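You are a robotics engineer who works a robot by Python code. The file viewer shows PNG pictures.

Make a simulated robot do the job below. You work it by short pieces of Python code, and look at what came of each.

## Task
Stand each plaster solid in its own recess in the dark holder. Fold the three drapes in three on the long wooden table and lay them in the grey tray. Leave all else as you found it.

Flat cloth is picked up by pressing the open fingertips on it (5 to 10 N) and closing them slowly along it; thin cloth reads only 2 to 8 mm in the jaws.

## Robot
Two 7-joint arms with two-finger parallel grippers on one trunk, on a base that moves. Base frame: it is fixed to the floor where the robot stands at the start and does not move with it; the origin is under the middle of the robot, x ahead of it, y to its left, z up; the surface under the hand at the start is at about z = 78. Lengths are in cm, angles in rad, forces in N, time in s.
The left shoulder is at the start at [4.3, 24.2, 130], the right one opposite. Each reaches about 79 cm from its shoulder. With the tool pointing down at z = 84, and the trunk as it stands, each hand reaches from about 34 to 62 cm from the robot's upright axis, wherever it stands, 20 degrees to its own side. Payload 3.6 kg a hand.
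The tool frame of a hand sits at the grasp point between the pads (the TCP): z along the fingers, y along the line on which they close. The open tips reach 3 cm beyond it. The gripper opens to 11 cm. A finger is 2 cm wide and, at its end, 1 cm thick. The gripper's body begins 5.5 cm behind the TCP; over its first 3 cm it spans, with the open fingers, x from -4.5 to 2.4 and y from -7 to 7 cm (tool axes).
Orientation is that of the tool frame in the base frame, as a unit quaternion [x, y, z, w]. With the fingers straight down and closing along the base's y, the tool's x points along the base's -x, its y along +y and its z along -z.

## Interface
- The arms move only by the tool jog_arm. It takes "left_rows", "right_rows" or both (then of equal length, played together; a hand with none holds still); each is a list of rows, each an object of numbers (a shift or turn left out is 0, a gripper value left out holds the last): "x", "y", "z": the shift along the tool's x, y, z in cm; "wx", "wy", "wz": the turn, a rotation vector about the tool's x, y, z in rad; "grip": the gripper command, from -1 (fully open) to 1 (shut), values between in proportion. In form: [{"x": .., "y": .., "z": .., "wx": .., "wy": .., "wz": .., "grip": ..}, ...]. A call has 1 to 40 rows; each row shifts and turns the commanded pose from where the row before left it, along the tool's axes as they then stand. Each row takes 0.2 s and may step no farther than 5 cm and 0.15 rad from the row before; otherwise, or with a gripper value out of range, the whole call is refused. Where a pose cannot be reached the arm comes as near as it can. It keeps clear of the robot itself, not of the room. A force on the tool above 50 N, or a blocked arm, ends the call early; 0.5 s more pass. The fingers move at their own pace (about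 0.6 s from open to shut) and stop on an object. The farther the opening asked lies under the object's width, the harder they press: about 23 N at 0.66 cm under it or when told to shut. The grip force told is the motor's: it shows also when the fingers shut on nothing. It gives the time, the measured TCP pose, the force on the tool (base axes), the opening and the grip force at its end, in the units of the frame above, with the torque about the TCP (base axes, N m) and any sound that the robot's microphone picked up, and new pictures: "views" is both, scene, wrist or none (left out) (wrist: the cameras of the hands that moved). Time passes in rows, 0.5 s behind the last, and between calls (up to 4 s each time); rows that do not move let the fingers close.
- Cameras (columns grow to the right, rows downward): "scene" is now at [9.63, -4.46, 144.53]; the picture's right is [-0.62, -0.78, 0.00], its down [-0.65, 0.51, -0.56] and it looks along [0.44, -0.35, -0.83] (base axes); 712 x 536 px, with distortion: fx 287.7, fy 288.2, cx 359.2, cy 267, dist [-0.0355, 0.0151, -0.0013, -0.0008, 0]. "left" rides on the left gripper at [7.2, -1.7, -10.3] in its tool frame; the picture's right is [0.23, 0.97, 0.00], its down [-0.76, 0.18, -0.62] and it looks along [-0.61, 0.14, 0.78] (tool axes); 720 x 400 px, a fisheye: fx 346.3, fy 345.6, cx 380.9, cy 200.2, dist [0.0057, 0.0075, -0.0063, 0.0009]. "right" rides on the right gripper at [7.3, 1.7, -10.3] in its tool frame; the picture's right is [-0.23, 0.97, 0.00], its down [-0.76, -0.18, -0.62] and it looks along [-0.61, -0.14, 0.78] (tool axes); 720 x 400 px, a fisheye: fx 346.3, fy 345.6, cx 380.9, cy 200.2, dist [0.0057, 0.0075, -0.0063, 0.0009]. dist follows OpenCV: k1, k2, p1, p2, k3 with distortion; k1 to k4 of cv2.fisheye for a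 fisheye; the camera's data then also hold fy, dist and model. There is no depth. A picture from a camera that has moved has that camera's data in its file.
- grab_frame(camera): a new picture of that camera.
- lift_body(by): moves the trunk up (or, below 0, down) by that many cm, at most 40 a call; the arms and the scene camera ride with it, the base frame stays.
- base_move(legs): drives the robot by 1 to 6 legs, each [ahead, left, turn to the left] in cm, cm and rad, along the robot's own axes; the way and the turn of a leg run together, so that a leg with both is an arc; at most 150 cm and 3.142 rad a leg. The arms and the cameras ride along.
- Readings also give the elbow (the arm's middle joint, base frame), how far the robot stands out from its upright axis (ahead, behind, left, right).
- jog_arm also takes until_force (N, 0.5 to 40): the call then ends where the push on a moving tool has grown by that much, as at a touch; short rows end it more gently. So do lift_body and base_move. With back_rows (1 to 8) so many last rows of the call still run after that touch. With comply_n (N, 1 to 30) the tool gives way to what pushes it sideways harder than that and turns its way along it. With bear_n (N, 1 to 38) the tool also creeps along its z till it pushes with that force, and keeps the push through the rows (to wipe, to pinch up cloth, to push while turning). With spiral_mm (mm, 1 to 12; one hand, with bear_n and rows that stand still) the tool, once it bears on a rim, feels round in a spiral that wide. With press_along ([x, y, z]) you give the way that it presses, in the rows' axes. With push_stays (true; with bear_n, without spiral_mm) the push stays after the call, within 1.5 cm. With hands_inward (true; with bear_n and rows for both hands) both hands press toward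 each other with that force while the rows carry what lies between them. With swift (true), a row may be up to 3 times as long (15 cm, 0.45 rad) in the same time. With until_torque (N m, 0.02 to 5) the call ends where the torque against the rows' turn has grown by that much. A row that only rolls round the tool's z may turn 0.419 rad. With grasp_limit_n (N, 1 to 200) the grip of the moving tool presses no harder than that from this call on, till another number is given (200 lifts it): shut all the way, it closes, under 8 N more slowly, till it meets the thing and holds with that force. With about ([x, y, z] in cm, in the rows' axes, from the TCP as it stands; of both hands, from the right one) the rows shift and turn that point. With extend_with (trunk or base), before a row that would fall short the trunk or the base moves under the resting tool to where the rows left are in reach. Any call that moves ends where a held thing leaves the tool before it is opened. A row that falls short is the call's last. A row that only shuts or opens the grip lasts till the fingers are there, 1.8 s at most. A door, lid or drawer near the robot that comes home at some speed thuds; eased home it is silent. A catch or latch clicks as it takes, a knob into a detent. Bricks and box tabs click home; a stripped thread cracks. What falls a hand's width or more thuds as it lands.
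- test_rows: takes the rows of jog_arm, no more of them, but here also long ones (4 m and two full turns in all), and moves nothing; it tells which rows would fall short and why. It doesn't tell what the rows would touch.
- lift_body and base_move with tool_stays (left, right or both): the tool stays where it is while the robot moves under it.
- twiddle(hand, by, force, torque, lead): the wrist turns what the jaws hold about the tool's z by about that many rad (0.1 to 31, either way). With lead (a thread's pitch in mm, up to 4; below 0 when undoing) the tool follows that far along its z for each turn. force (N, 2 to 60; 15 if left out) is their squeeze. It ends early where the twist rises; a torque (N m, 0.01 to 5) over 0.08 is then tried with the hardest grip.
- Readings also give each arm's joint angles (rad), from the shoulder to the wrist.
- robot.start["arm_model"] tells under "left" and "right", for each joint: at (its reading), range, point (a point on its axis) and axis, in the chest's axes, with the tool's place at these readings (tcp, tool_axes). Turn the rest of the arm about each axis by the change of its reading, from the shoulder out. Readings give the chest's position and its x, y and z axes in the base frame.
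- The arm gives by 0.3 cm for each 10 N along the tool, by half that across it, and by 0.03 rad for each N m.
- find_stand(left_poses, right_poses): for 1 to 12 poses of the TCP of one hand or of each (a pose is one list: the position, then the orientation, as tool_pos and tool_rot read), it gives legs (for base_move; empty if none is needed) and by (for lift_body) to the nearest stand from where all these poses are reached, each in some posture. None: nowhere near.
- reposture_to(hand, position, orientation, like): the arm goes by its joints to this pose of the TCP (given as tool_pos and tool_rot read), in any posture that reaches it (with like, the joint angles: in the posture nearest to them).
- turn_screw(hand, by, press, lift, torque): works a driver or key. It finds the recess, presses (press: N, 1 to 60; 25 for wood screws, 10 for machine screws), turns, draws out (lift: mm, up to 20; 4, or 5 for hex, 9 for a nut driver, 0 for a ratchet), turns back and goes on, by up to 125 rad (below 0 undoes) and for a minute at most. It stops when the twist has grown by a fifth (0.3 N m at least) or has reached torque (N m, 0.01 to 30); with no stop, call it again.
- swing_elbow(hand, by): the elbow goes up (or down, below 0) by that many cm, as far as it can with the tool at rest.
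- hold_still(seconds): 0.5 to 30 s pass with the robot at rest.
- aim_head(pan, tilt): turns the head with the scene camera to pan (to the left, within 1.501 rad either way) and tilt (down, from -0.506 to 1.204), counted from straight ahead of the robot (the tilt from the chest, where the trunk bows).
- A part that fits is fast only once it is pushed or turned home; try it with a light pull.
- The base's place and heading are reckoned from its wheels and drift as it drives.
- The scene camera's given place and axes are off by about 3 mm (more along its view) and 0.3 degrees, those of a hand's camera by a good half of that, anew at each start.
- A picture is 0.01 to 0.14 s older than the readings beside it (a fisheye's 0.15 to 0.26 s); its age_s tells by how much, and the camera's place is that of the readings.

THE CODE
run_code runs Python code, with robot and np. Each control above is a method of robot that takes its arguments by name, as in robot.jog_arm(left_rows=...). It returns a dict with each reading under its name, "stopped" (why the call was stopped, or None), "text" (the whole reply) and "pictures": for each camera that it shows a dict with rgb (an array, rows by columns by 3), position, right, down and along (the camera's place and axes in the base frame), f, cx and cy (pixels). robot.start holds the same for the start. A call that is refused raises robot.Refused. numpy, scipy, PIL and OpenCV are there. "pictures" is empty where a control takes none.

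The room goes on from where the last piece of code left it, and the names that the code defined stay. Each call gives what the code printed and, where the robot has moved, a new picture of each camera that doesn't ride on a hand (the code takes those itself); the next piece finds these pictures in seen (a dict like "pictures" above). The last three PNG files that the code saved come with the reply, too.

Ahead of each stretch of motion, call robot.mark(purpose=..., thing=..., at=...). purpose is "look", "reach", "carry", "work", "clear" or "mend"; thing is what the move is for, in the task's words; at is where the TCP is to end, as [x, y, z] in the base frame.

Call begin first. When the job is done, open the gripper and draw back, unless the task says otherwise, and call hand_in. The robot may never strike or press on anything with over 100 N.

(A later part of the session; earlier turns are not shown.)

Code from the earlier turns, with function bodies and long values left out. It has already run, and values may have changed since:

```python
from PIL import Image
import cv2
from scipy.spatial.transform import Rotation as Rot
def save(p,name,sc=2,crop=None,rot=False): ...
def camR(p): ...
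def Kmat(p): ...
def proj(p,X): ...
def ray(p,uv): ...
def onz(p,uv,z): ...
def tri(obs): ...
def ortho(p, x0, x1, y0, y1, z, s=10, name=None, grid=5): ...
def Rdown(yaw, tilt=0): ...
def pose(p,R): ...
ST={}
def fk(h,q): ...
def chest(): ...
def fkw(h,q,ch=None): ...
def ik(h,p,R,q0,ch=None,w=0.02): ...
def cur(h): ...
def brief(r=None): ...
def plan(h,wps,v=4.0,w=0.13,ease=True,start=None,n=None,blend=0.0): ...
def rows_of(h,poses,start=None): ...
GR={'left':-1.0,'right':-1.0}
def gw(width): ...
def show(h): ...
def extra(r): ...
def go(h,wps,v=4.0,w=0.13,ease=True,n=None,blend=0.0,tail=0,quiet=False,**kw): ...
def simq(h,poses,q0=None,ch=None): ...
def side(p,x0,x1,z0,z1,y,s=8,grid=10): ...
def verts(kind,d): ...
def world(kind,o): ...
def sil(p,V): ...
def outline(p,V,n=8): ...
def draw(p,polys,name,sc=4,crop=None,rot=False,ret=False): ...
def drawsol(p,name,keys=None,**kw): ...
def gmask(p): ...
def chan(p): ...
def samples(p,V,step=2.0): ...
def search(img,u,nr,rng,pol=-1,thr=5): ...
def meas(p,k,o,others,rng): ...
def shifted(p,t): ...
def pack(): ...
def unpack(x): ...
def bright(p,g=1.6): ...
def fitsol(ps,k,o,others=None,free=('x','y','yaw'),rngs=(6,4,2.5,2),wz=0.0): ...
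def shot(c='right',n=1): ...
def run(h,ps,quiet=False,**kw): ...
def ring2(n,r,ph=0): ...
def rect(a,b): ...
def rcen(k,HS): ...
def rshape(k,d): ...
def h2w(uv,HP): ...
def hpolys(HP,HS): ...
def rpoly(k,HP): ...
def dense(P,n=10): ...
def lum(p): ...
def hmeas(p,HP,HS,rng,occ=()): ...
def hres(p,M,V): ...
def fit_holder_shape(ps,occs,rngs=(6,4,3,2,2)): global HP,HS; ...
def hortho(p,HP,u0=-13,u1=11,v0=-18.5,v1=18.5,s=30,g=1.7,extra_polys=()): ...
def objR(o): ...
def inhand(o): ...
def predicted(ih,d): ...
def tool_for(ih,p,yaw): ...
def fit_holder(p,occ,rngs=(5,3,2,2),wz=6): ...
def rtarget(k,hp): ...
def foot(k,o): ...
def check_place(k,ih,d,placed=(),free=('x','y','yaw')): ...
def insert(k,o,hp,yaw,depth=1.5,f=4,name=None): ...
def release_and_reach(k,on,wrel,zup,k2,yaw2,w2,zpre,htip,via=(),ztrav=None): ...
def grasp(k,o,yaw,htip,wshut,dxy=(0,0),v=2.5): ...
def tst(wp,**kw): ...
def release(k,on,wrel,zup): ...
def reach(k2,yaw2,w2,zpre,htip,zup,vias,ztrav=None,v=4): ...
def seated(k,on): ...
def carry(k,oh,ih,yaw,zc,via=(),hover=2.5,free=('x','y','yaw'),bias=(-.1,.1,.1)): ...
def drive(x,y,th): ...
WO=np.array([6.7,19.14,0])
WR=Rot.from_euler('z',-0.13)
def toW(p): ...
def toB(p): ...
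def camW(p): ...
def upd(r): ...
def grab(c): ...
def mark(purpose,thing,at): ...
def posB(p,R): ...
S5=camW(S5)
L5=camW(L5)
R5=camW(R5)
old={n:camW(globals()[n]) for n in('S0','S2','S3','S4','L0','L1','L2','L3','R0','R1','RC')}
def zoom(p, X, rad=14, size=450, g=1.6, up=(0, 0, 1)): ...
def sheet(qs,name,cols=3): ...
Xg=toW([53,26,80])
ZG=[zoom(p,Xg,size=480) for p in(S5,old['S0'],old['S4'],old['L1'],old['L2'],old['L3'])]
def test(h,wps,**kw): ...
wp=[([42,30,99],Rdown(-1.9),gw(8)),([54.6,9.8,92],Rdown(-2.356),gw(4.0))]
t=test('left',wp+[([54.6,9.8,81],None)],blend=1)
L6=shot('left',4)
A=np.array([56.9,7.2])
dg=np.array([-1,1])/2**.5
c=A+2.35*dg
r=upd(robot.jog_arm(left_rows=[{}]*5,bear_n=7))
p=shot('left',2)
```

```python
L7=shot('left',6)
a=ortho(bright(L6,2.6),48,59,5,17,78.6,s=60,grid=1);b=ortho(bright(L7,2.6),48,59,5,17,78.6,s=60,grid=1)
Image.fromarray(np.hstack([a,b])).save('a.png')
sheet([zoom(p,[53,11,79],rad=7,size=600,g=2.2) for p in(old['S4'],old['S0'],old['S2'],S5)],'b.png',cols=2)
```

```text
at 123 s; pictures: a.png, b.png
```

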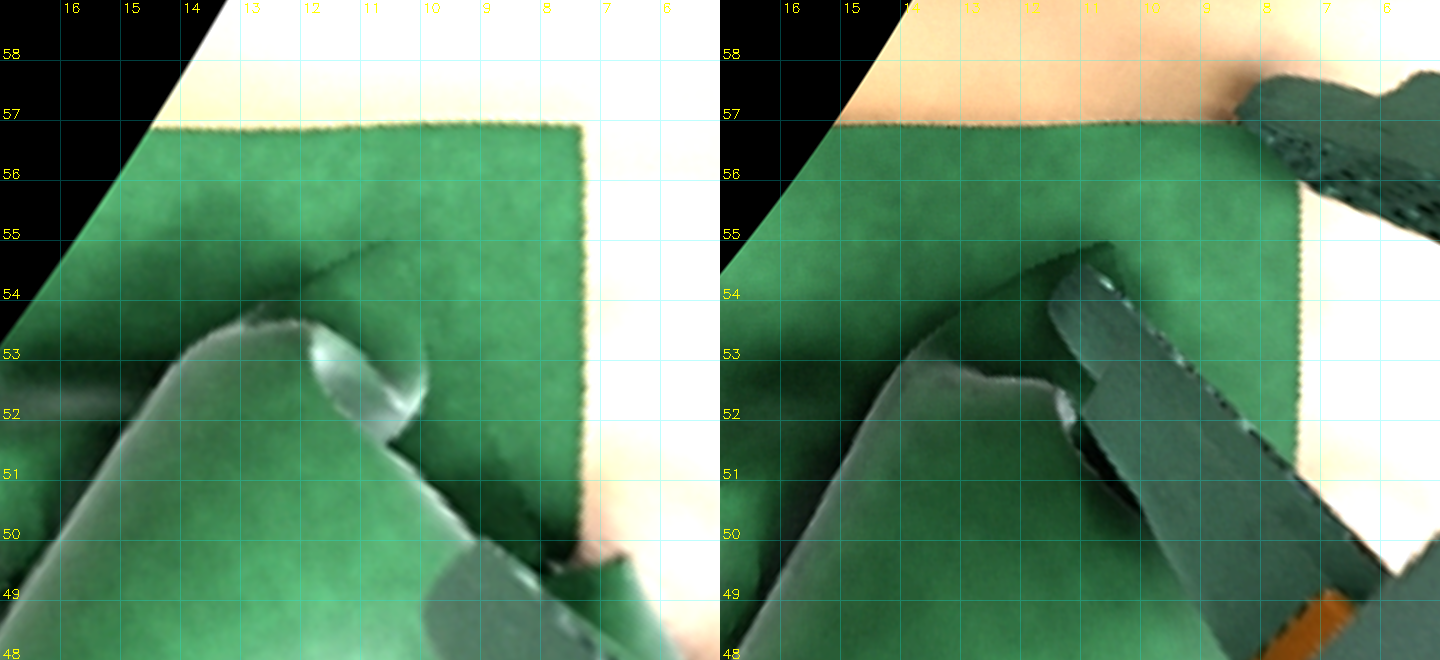

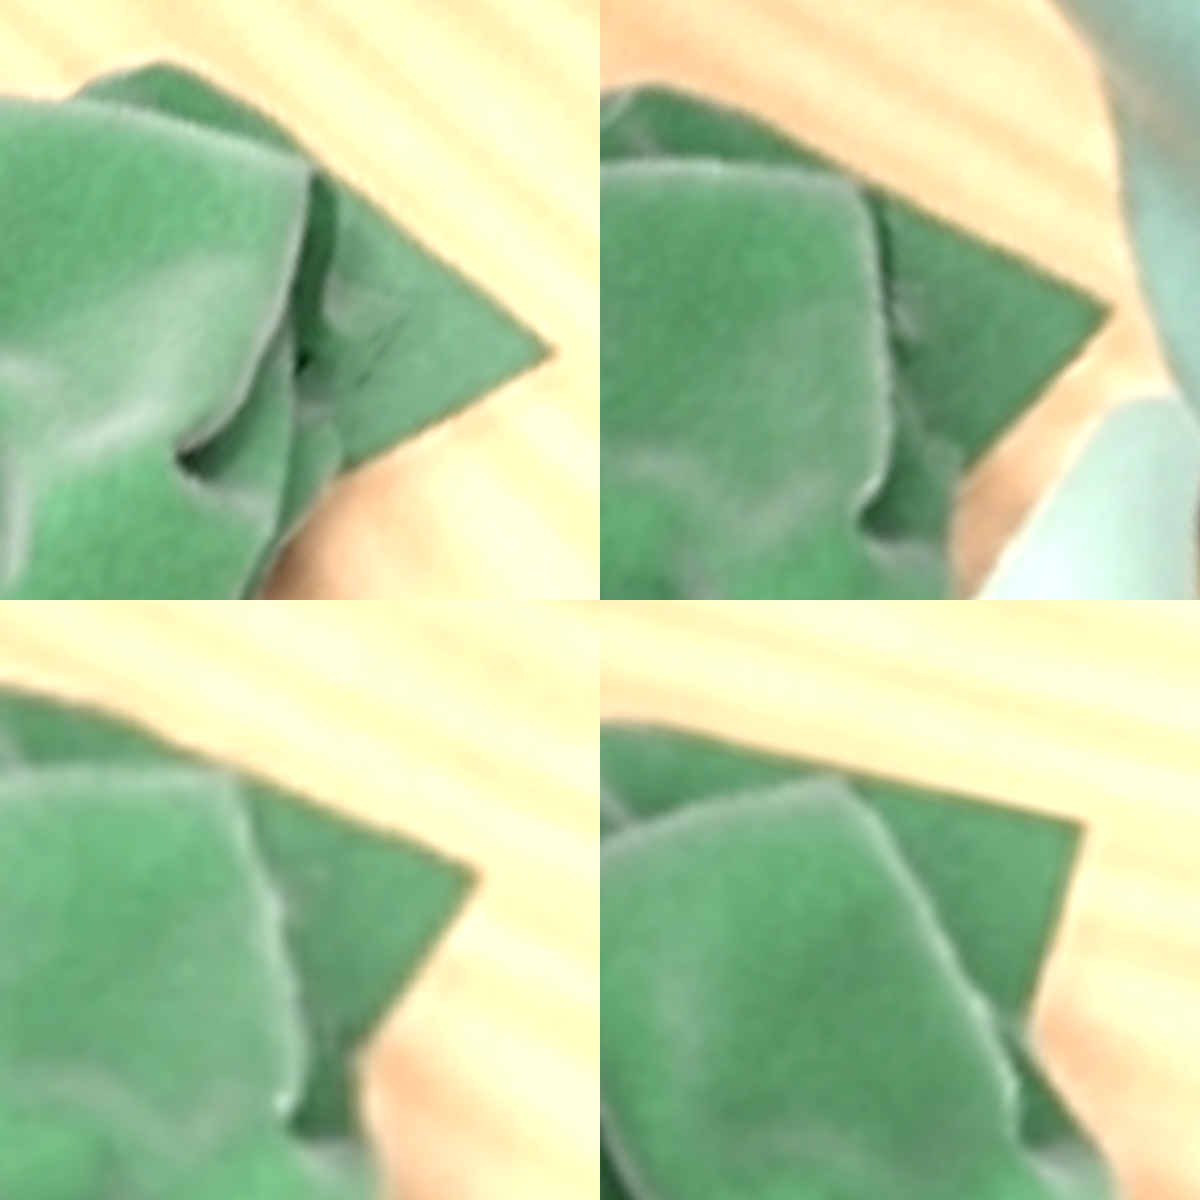

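```python
A=np.array([56.95,7.3]);c=A+1.25*dg+0.25*np.array([-1,-1])/2**.5
mark('mend','green drape',[*c,81.3])
p0,R0_=cur('left')
run('left',[(p0+[0,0,.8],R0_,GR['left']),(np.r_[c,82.4],R0_,gw(2.4)),(np.r_[c,82.0],R0_,gw(2.4)),(np.r_[c,81.7],R0_,gw(2.4))])
def pinch(hs,w0,n=7,f=7,still=4,wend=0.0):
    kw={h+'_rows':[{'grip':gw(w0)}]*still+[{'grip':gw(w0+(wend-w0)*(i+1)/n)} for i in range(n)]+[{'grip':1.0}] for h in hs}
    r=upd(robot.jog_arm(bear_n=f,**kw))
    for h in hs: GR[h]=1.0;show(h)
    extra(r)
r=upd(robot.jog_arm(left_rows=[{}]*4,bear_n=7));show('left')
p=shot('left',4);save(bright(p,1.8),'a.png',4,crop=(250,60,470,230),rot=True)
```

```text
t 124.3 stop None left pos [55.86, 7.98, 81.48] rot [0.9226, 0.3857, -0.0011, -0.0009] F [-0.22, 0.17, 0.4] T [0.03, -0.05, -0.01] w 2.42 gf 0.0 q [1.243, 0.154, -1.485, 0.927, 1.672, -1.576, -1.086] elb [34.64, 25.88, 108.7] chest [4.41, -0.24, 122.16]
  >> left joints allow a turn about the tool's z of: [1.92, -4.014]
t 125.2 stop None left pos [55.91, 7.89, 81.39] rot [0.9234, 0.3839, 0.0011, 0.0009] F [0.8, -0.7, 7.4] T [0.08, 0.05, 0.0] w 2.34 gf 0.1 q [1.239, 0.152, -1.485, 0.923, 1.663, -1.569, -1.093] elb [34.63, 25.87, 108.61] chest [4.37, -0.28, 122.17]
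at 125 s; pictures: scene, a.png
```

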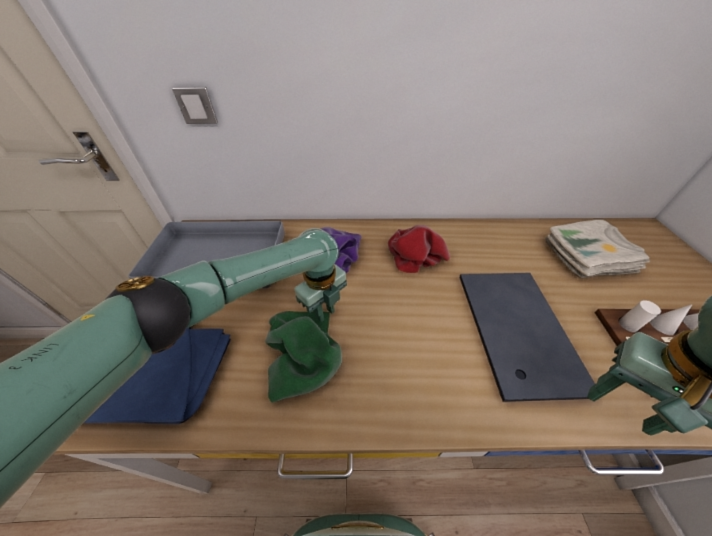

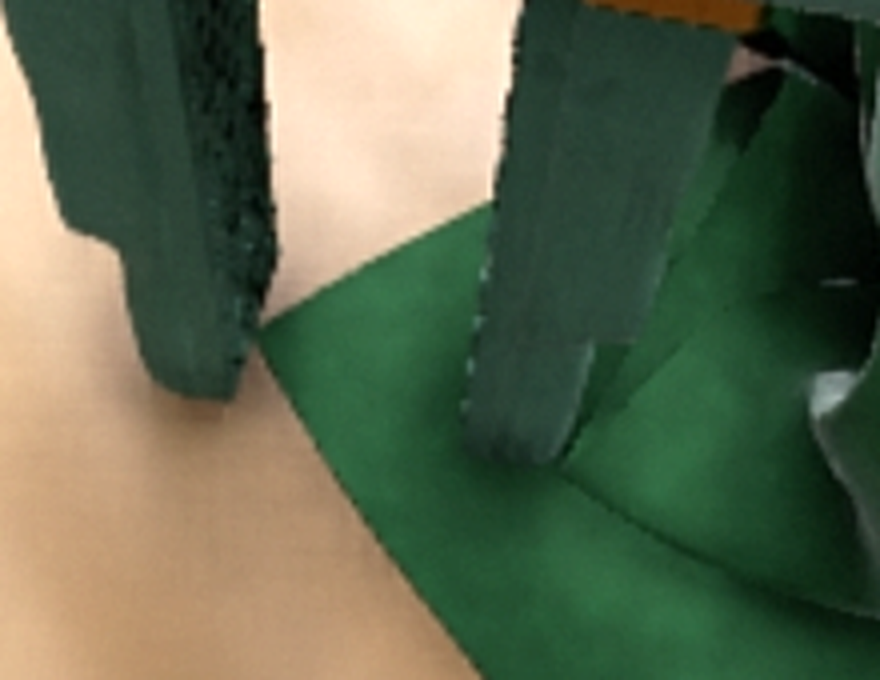

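```python
mark('work','green drape',[*c,81.3])
pinch(['left'],2.4,n=6,still=1)
p=shot('left',4);save(bright(p,1.8),'a.png',4,crop=(250,60,470,230),rot=True)
```

```text
t 128.4 stop None left pos [55.91, 7.91, 81.4] rot [0.923, 0.3848, 0.0012, 0.0029] F [-0.23, 0.98, 6.9] T [0.03, -0.02, -0.01] w 0.0 gf 18.2 q [1.239, 0.155, -1.482, 0.929, 1.66, -1.566, -1.091] elb [34.63, 25.96, 108.59] chest [4.35, -0.25, 122.17]
  >> left_mean force: [-0.56, 0.39, 7.08]
  >> right_mean force: [0.06, -0.11, 0.02]
  >> left joints allow a turn about the tool's z of: [1.92, -4.014]
at 128 s; pictures: scene, a.png
```

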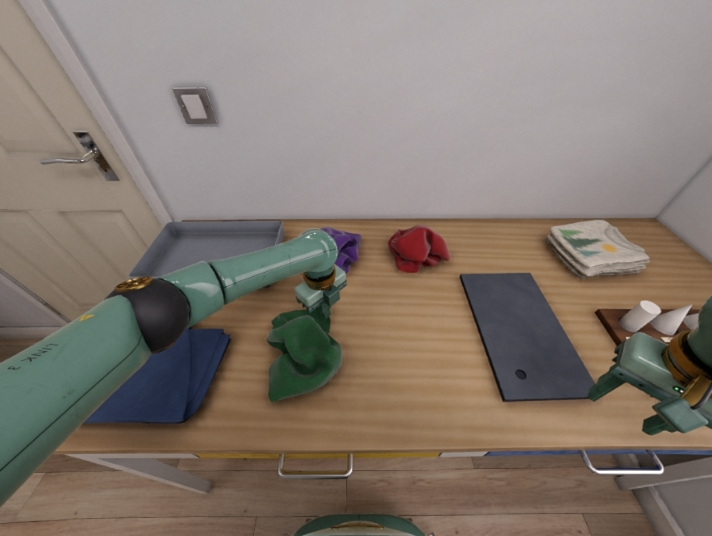

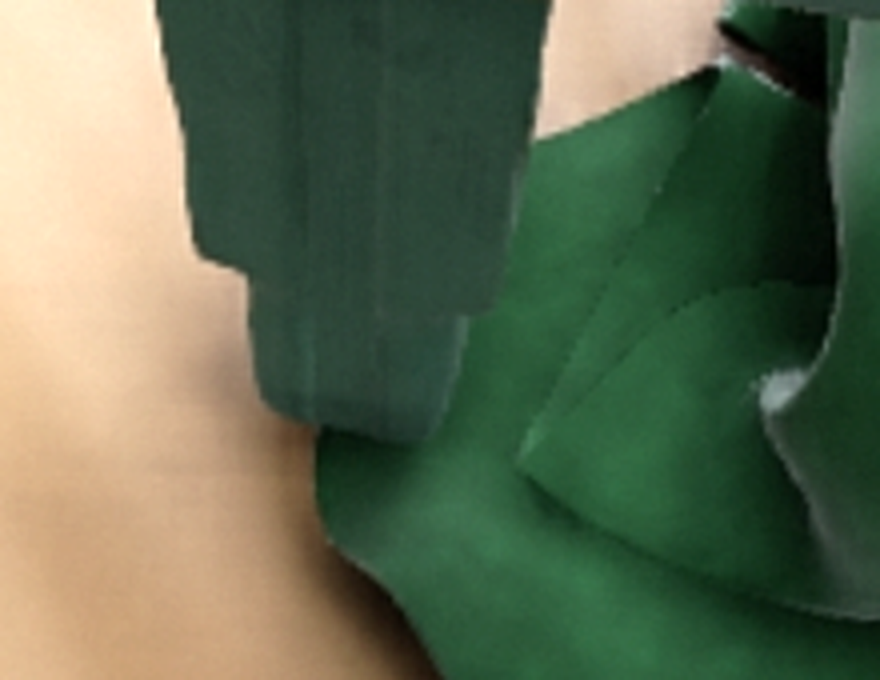

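```python
p0,R0_=cur('left')
mark('carry','green drape',[48,5,122])
go('left',[(p0+[0,-1,5],None)],v=2)
p=shot('left',4);save(bright(p,1.5),'a.png',2,rot=True)
```

```text
t 129.7 stop None left pos [55.84, 7.01, 86.12] rot [0.923, 0.3848, 0.0012, 0.0029] F [-0.04, 0.3, -0.3] T [-0.04, -0.01, 0.0] w 0.0 gf 18.0 q [1.307, 0.188, -1.466, 1.054, 1.74, -1.688, -0.969] elb [35.39, 26.96, 110.6] chest [4.41, -0.26, 122.15]
  >> left joints allow a turn about the tool's z of: [1.92, -4.014]
at 130 s; pictures: scene, a.png
```

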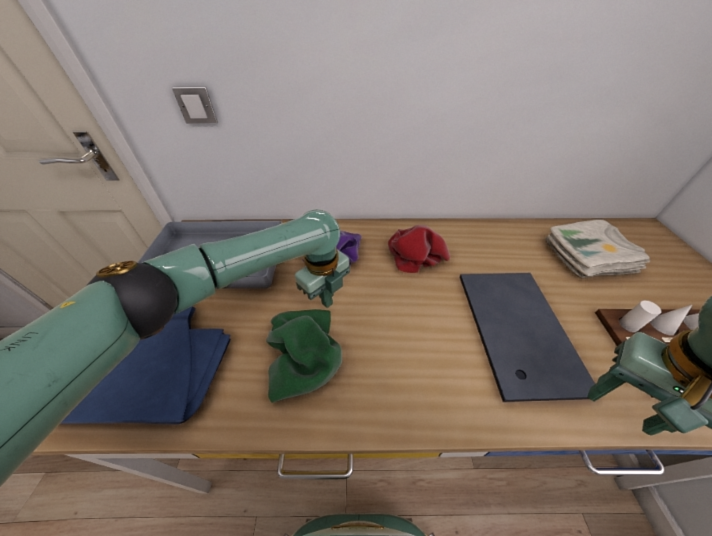

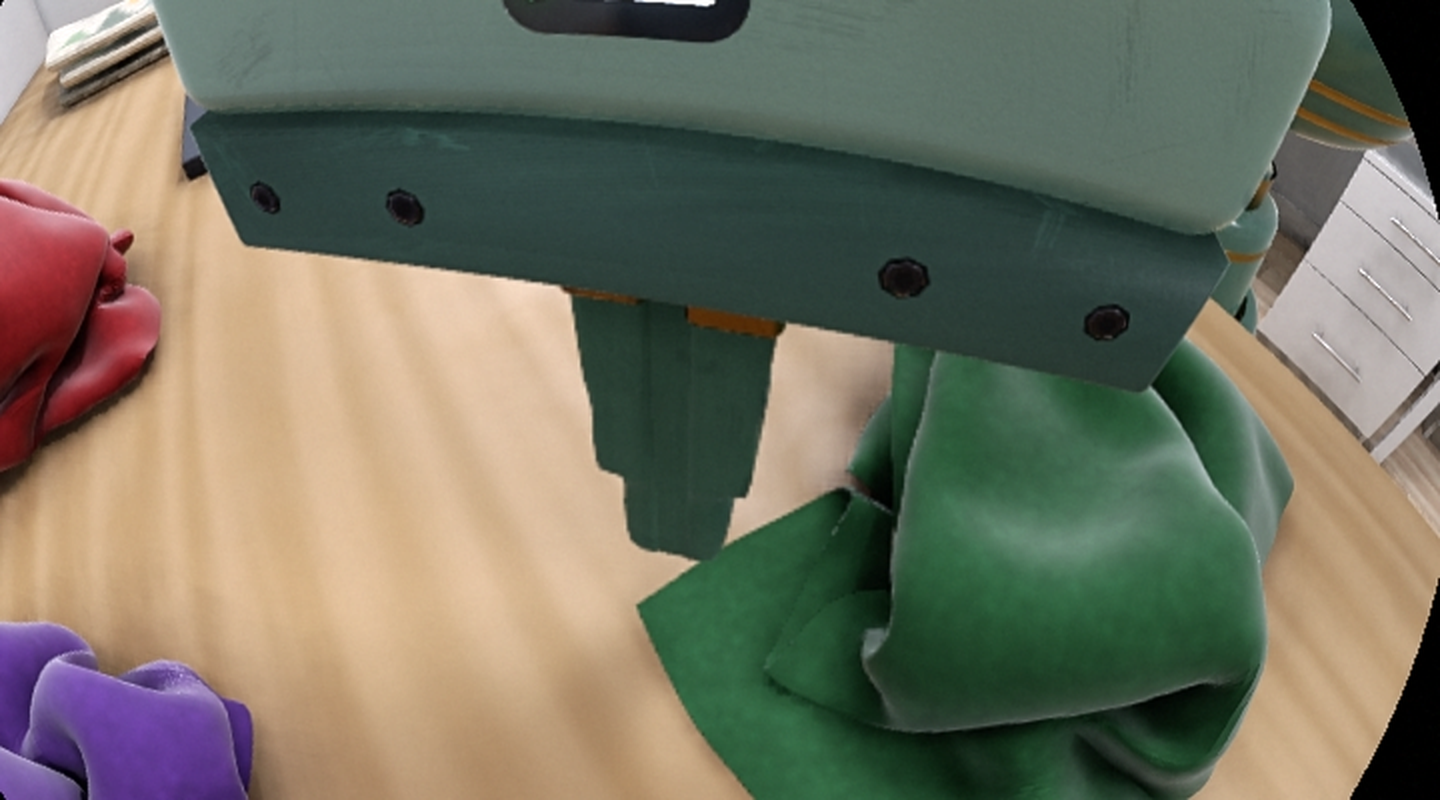

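```python
L8=shot('left',6)
a=ortho(bright(L8,2.4),47,61,3,19,78.5,s=60,grid=1,name='a.png')
S=shot('scene',6);ortho(bright(S,1.8),32,62,0,26,78.3,s=30,grid=2,name='b.png');
```

```text
at 130 s; pictures: a.png, b.png
```

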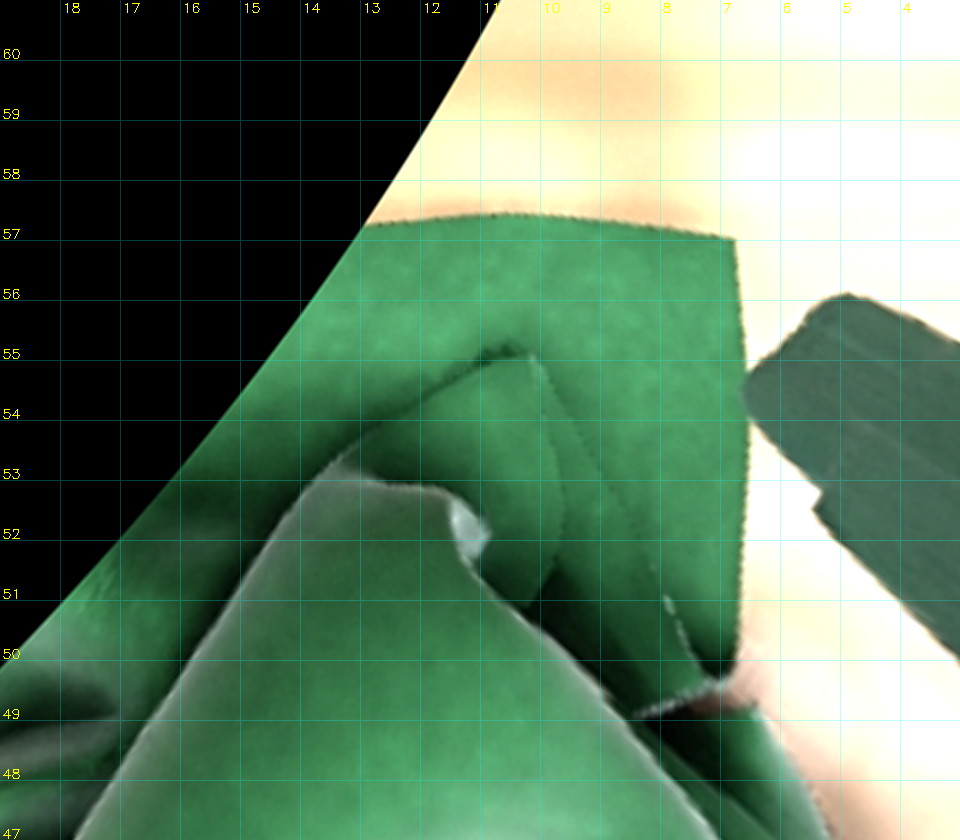

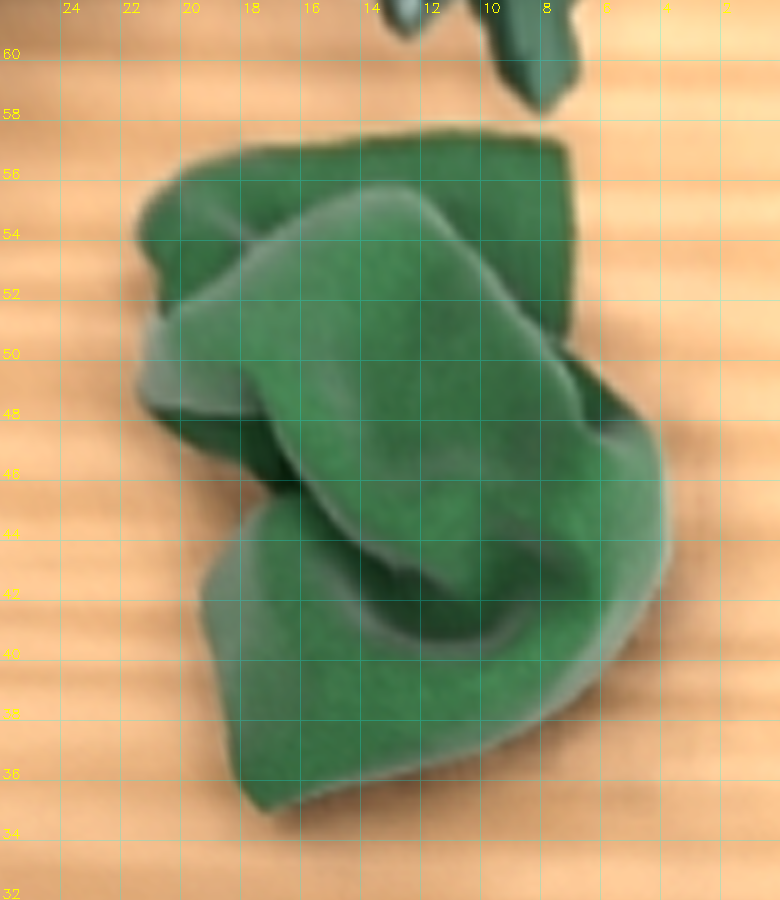

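```python
c=np.array([56.45,10.1])
wp=[([*c,84.5],Rdown(-np.pi),gw(4.3)),([*c,81.8],None)]
t=test('left',wp+[([*c,80.8],None)],v=2.5);assert 'every row' in t
mark('mend','green drape',[*c,81.3])
go('left',wp,v=2.5)
p=shot('left',3);save(bright(p,1.8),'a.png',3,crop=(200,40,520,240),rot=True)
pinch(['left'],4.3,n=8,still=4)
p=shot('left',3);save(bright(p,1.8),'b.png',3,crop=(200,40,520,240),rot=True)
```

```text
10 rows: every row is in reach
t 132.0 stop None left pos [56.44, 10.07, 81.78] rot [1.0, -0.0, -0.0009, 0.0021] F [-0.3, -0.04, 0.0] T [0.01, -0.02, -0.01] w 4.29 gf 0.0 q [1.215, 0.197, -1.403, 0.944, 1.637, -1.616, -1.908] elb [34.25, 27.24, 108.19] chest [4.4, -0.26, 122.15]
  >> left joints allow a turn about the tool's z of: [1.047, -4.887]
t 136.4 stop None left pos [56.47, 10.02, 81.39] rot [1.0, -0.001, 0.0001, 0.002] F [0.19, -0.68, 6.7] T [0.03, -0.01, 0.0] w 0.26 gf 22.4 q [1.208, 0.188, -1.4, 0.925, 1.627, -1.606, -1.925] elb [34.17, 27.02, 107.99] chest [4.36, -0.28, 122.17]
  >> left_mean force: [-0.45, -0.25, 6.16]
  >> right_mean force: [0.09, -0.16, 0.04]
  >> left joints allow a turn about the tool's z of: [1.047, -4.887]
at 136 s; pictures: scene, a.png, b.png
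```

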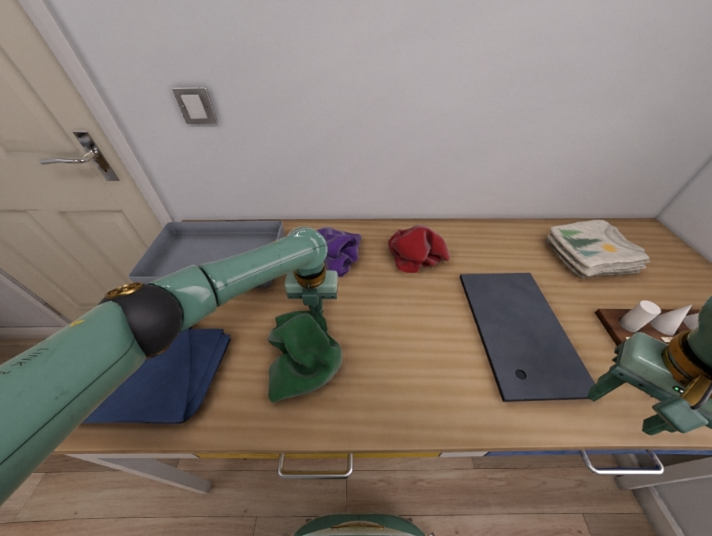

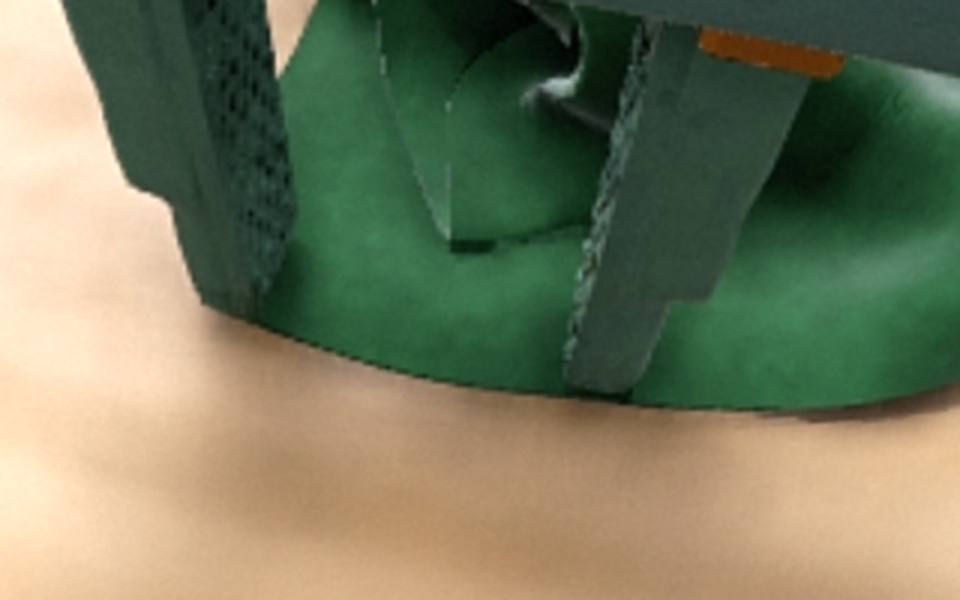

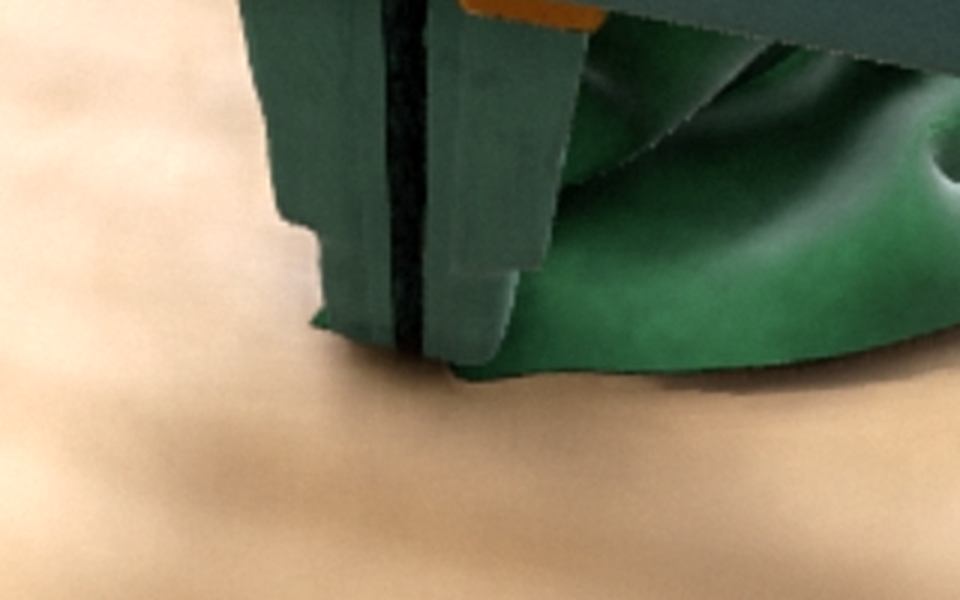

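```python
p0,R0_=cur('left')
wp=[(p0+[0,-1,5],None),([51,6,102],None),([47,5,122],None)]
t=test('left',wp,blend=1,v=3.5);assert 'every row' in t
mark('carry','green drape',[47,5,122])
go('left',wp,v=3.5,blend=1,tail=3)
S=shot('scene',4);save(bright(S,1.3),'a.png',4,crop=(220,60,480,400))
p=shot('left',3);save(bright(p,1.5),'b.png',1.5,rot=True)
p=shot('right',3);save(bright(p,1.5),'c.png',1.5,rot=True)
```

```text
14 rows: every row is in reach
t 139.9 stop None left pos [47.08, 4.89, 121.59] rot [1.0, -0.0, -0.0001, -0.001] F [0.03, -0.2, -0.8] T [0.03, 0.01, 0.0] w 0.26 gf 23.1 q [2.051, 0.29, -1.473, 1.457, 2.717, -2.265, -1.098] elb [35.0, 30.04, 133.11] chest [4.43, -0.25, 122.16]
  >> left_mean force: [-0.18, -0.2, -0.58]
  >> right_mean force: [0.18, -0.13, -0.06]
  >> left joints allow a turn about the tool's z of: [2.269, -4.538]
at 141 s; pictures: scene, a.png, b.png, c.png
```

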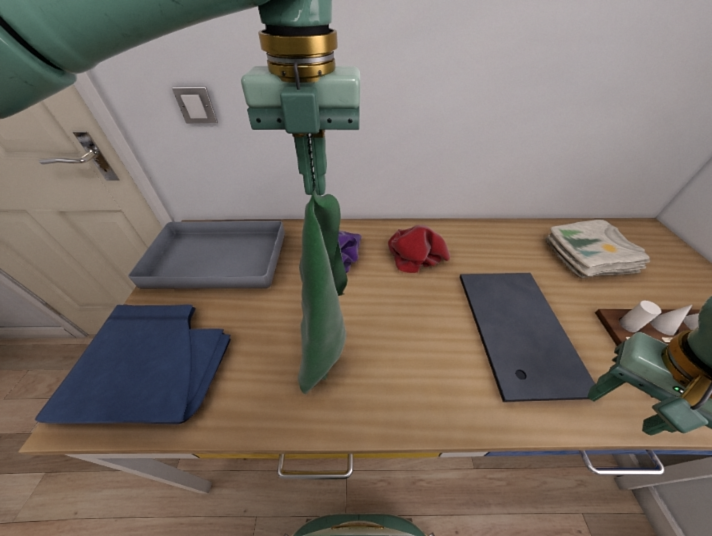

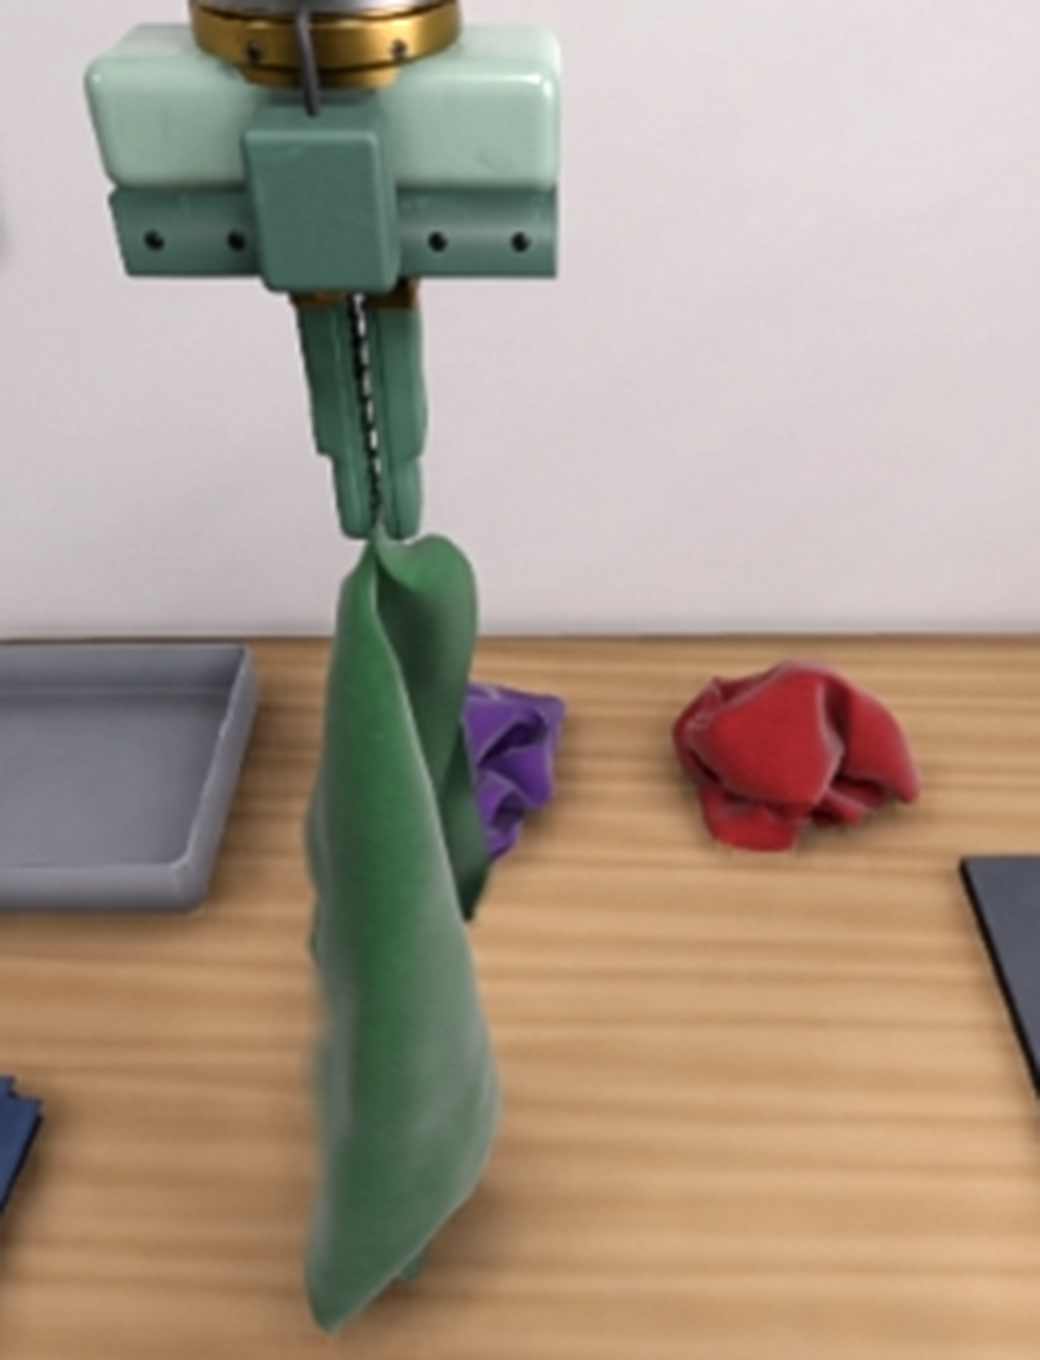

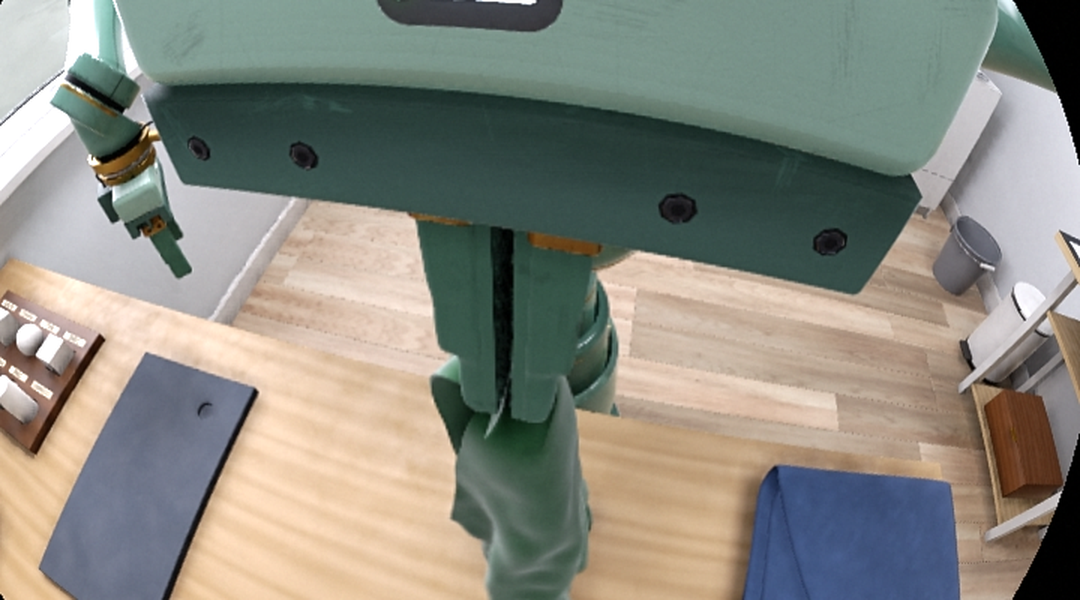

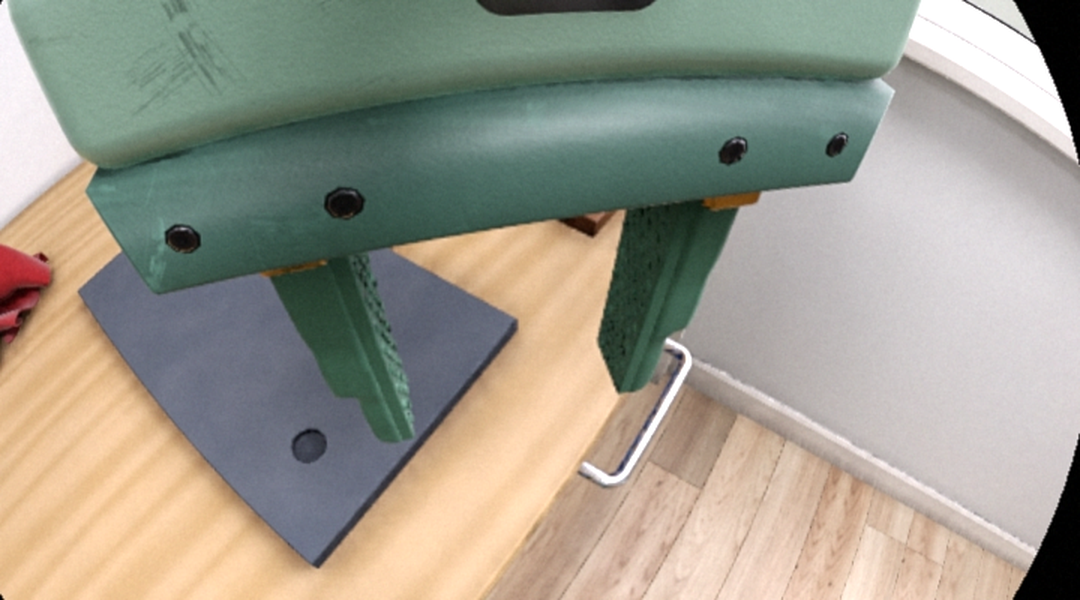

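```python
Rr=Rdown(np.pi/2,1.0)
wp=[([38,-33,99],Rdown(0.3,0.1),gw(6)),([45,-20,96],Rr,gw(6))]
t=test('right',wp+[([46,0,90],Rr)],blend=1,w=.145);assert 'every row' in t
mark('reach','green drape',[45,0,92])
go('right',wp,blend=1,w=.145)
R9=shot('right',4);save(bright(R9,1.5),'a.png',2,rot=True)
S9=shot('scene',4)
```

```text
25 rows: every row is in reach
t 148.3 stop None right pos [45.02, -20.01, 96.02] rot [-0.6186, 0.6211, 0.3398, 0.3406] F [-0.21, -0.73, -0.4] T [0.1, -0.02, -0.01] w 6.03 gf 0.1 q [0.648, 0.922, -0.649, 1.74, 2.334, -1.396, -0.806] elb [18.62, -48.15, 105.59] chest [4.43, -0.25, 122.16]
  >> right joints allow a turn about the tool's z of: [4.363, -2.967]
at 148 s; pictures: scene, a.png
```

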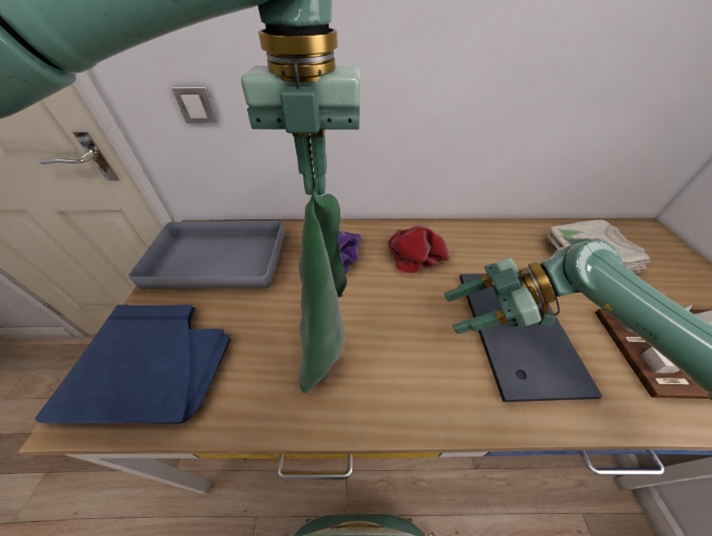

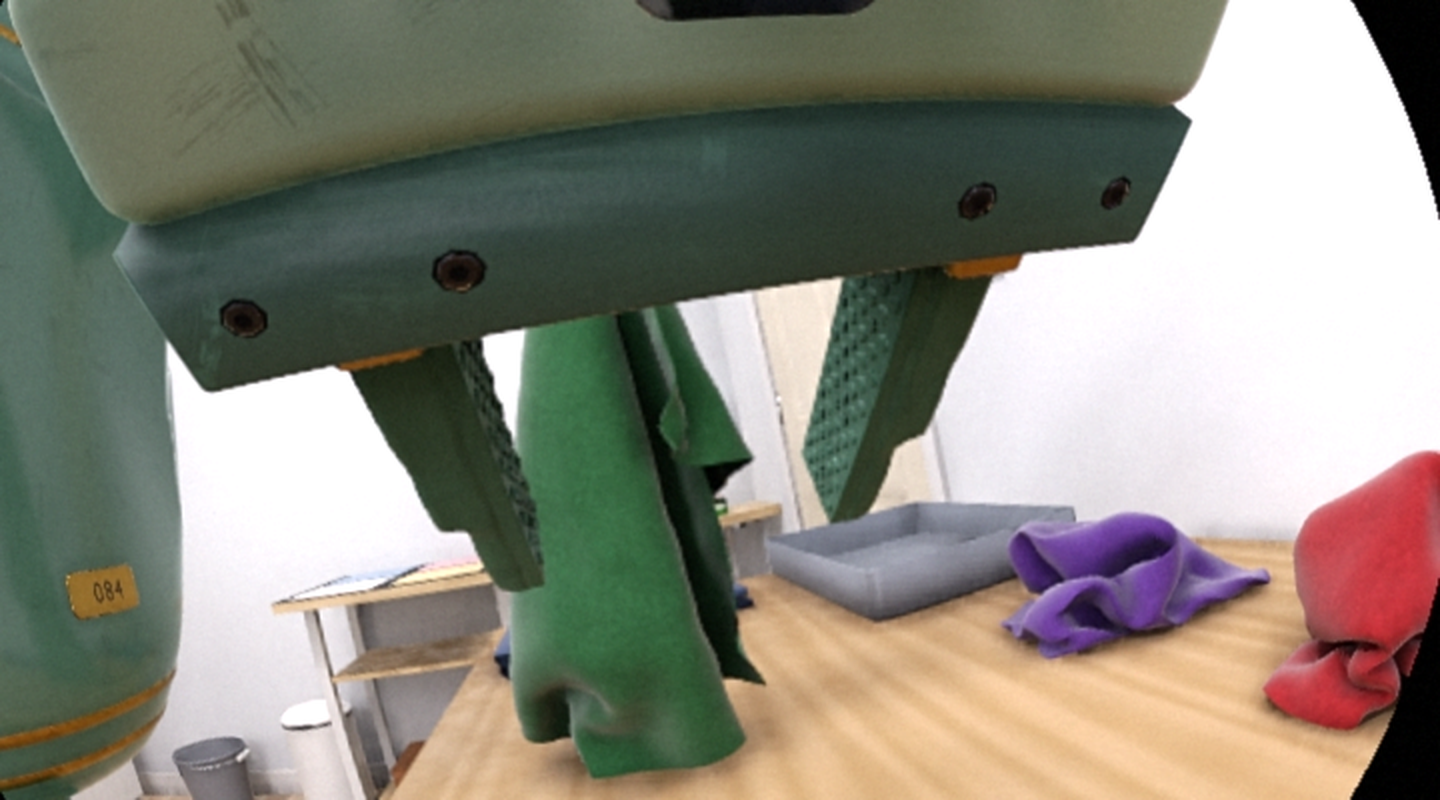

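```python
L9=shot('left',4);R9=shot('right',8);S9=shot('scene',8)
Z1=zoom(R9,[47,5,94],rad=17,size=900,g=2.0);Z2=zoom(S9,[47,5,102],rad=20,size=900,g=1.7)
Image.fromarray(np.hstack([Z1['rgb'][:,150:800],Z2['rgb'][:,200:700]])).save('a.png')
Image.fromarray(side(bright(R9,1.8),30,65,75,112,4,s=25,grid=5)[:, :]).save('b.png')
save(bright(L9,1.6),'c.png',5,crop=(300,0,460,200),rot=True)
```

```text
at 148 s; pictures: a.png, b.png, c.png
```

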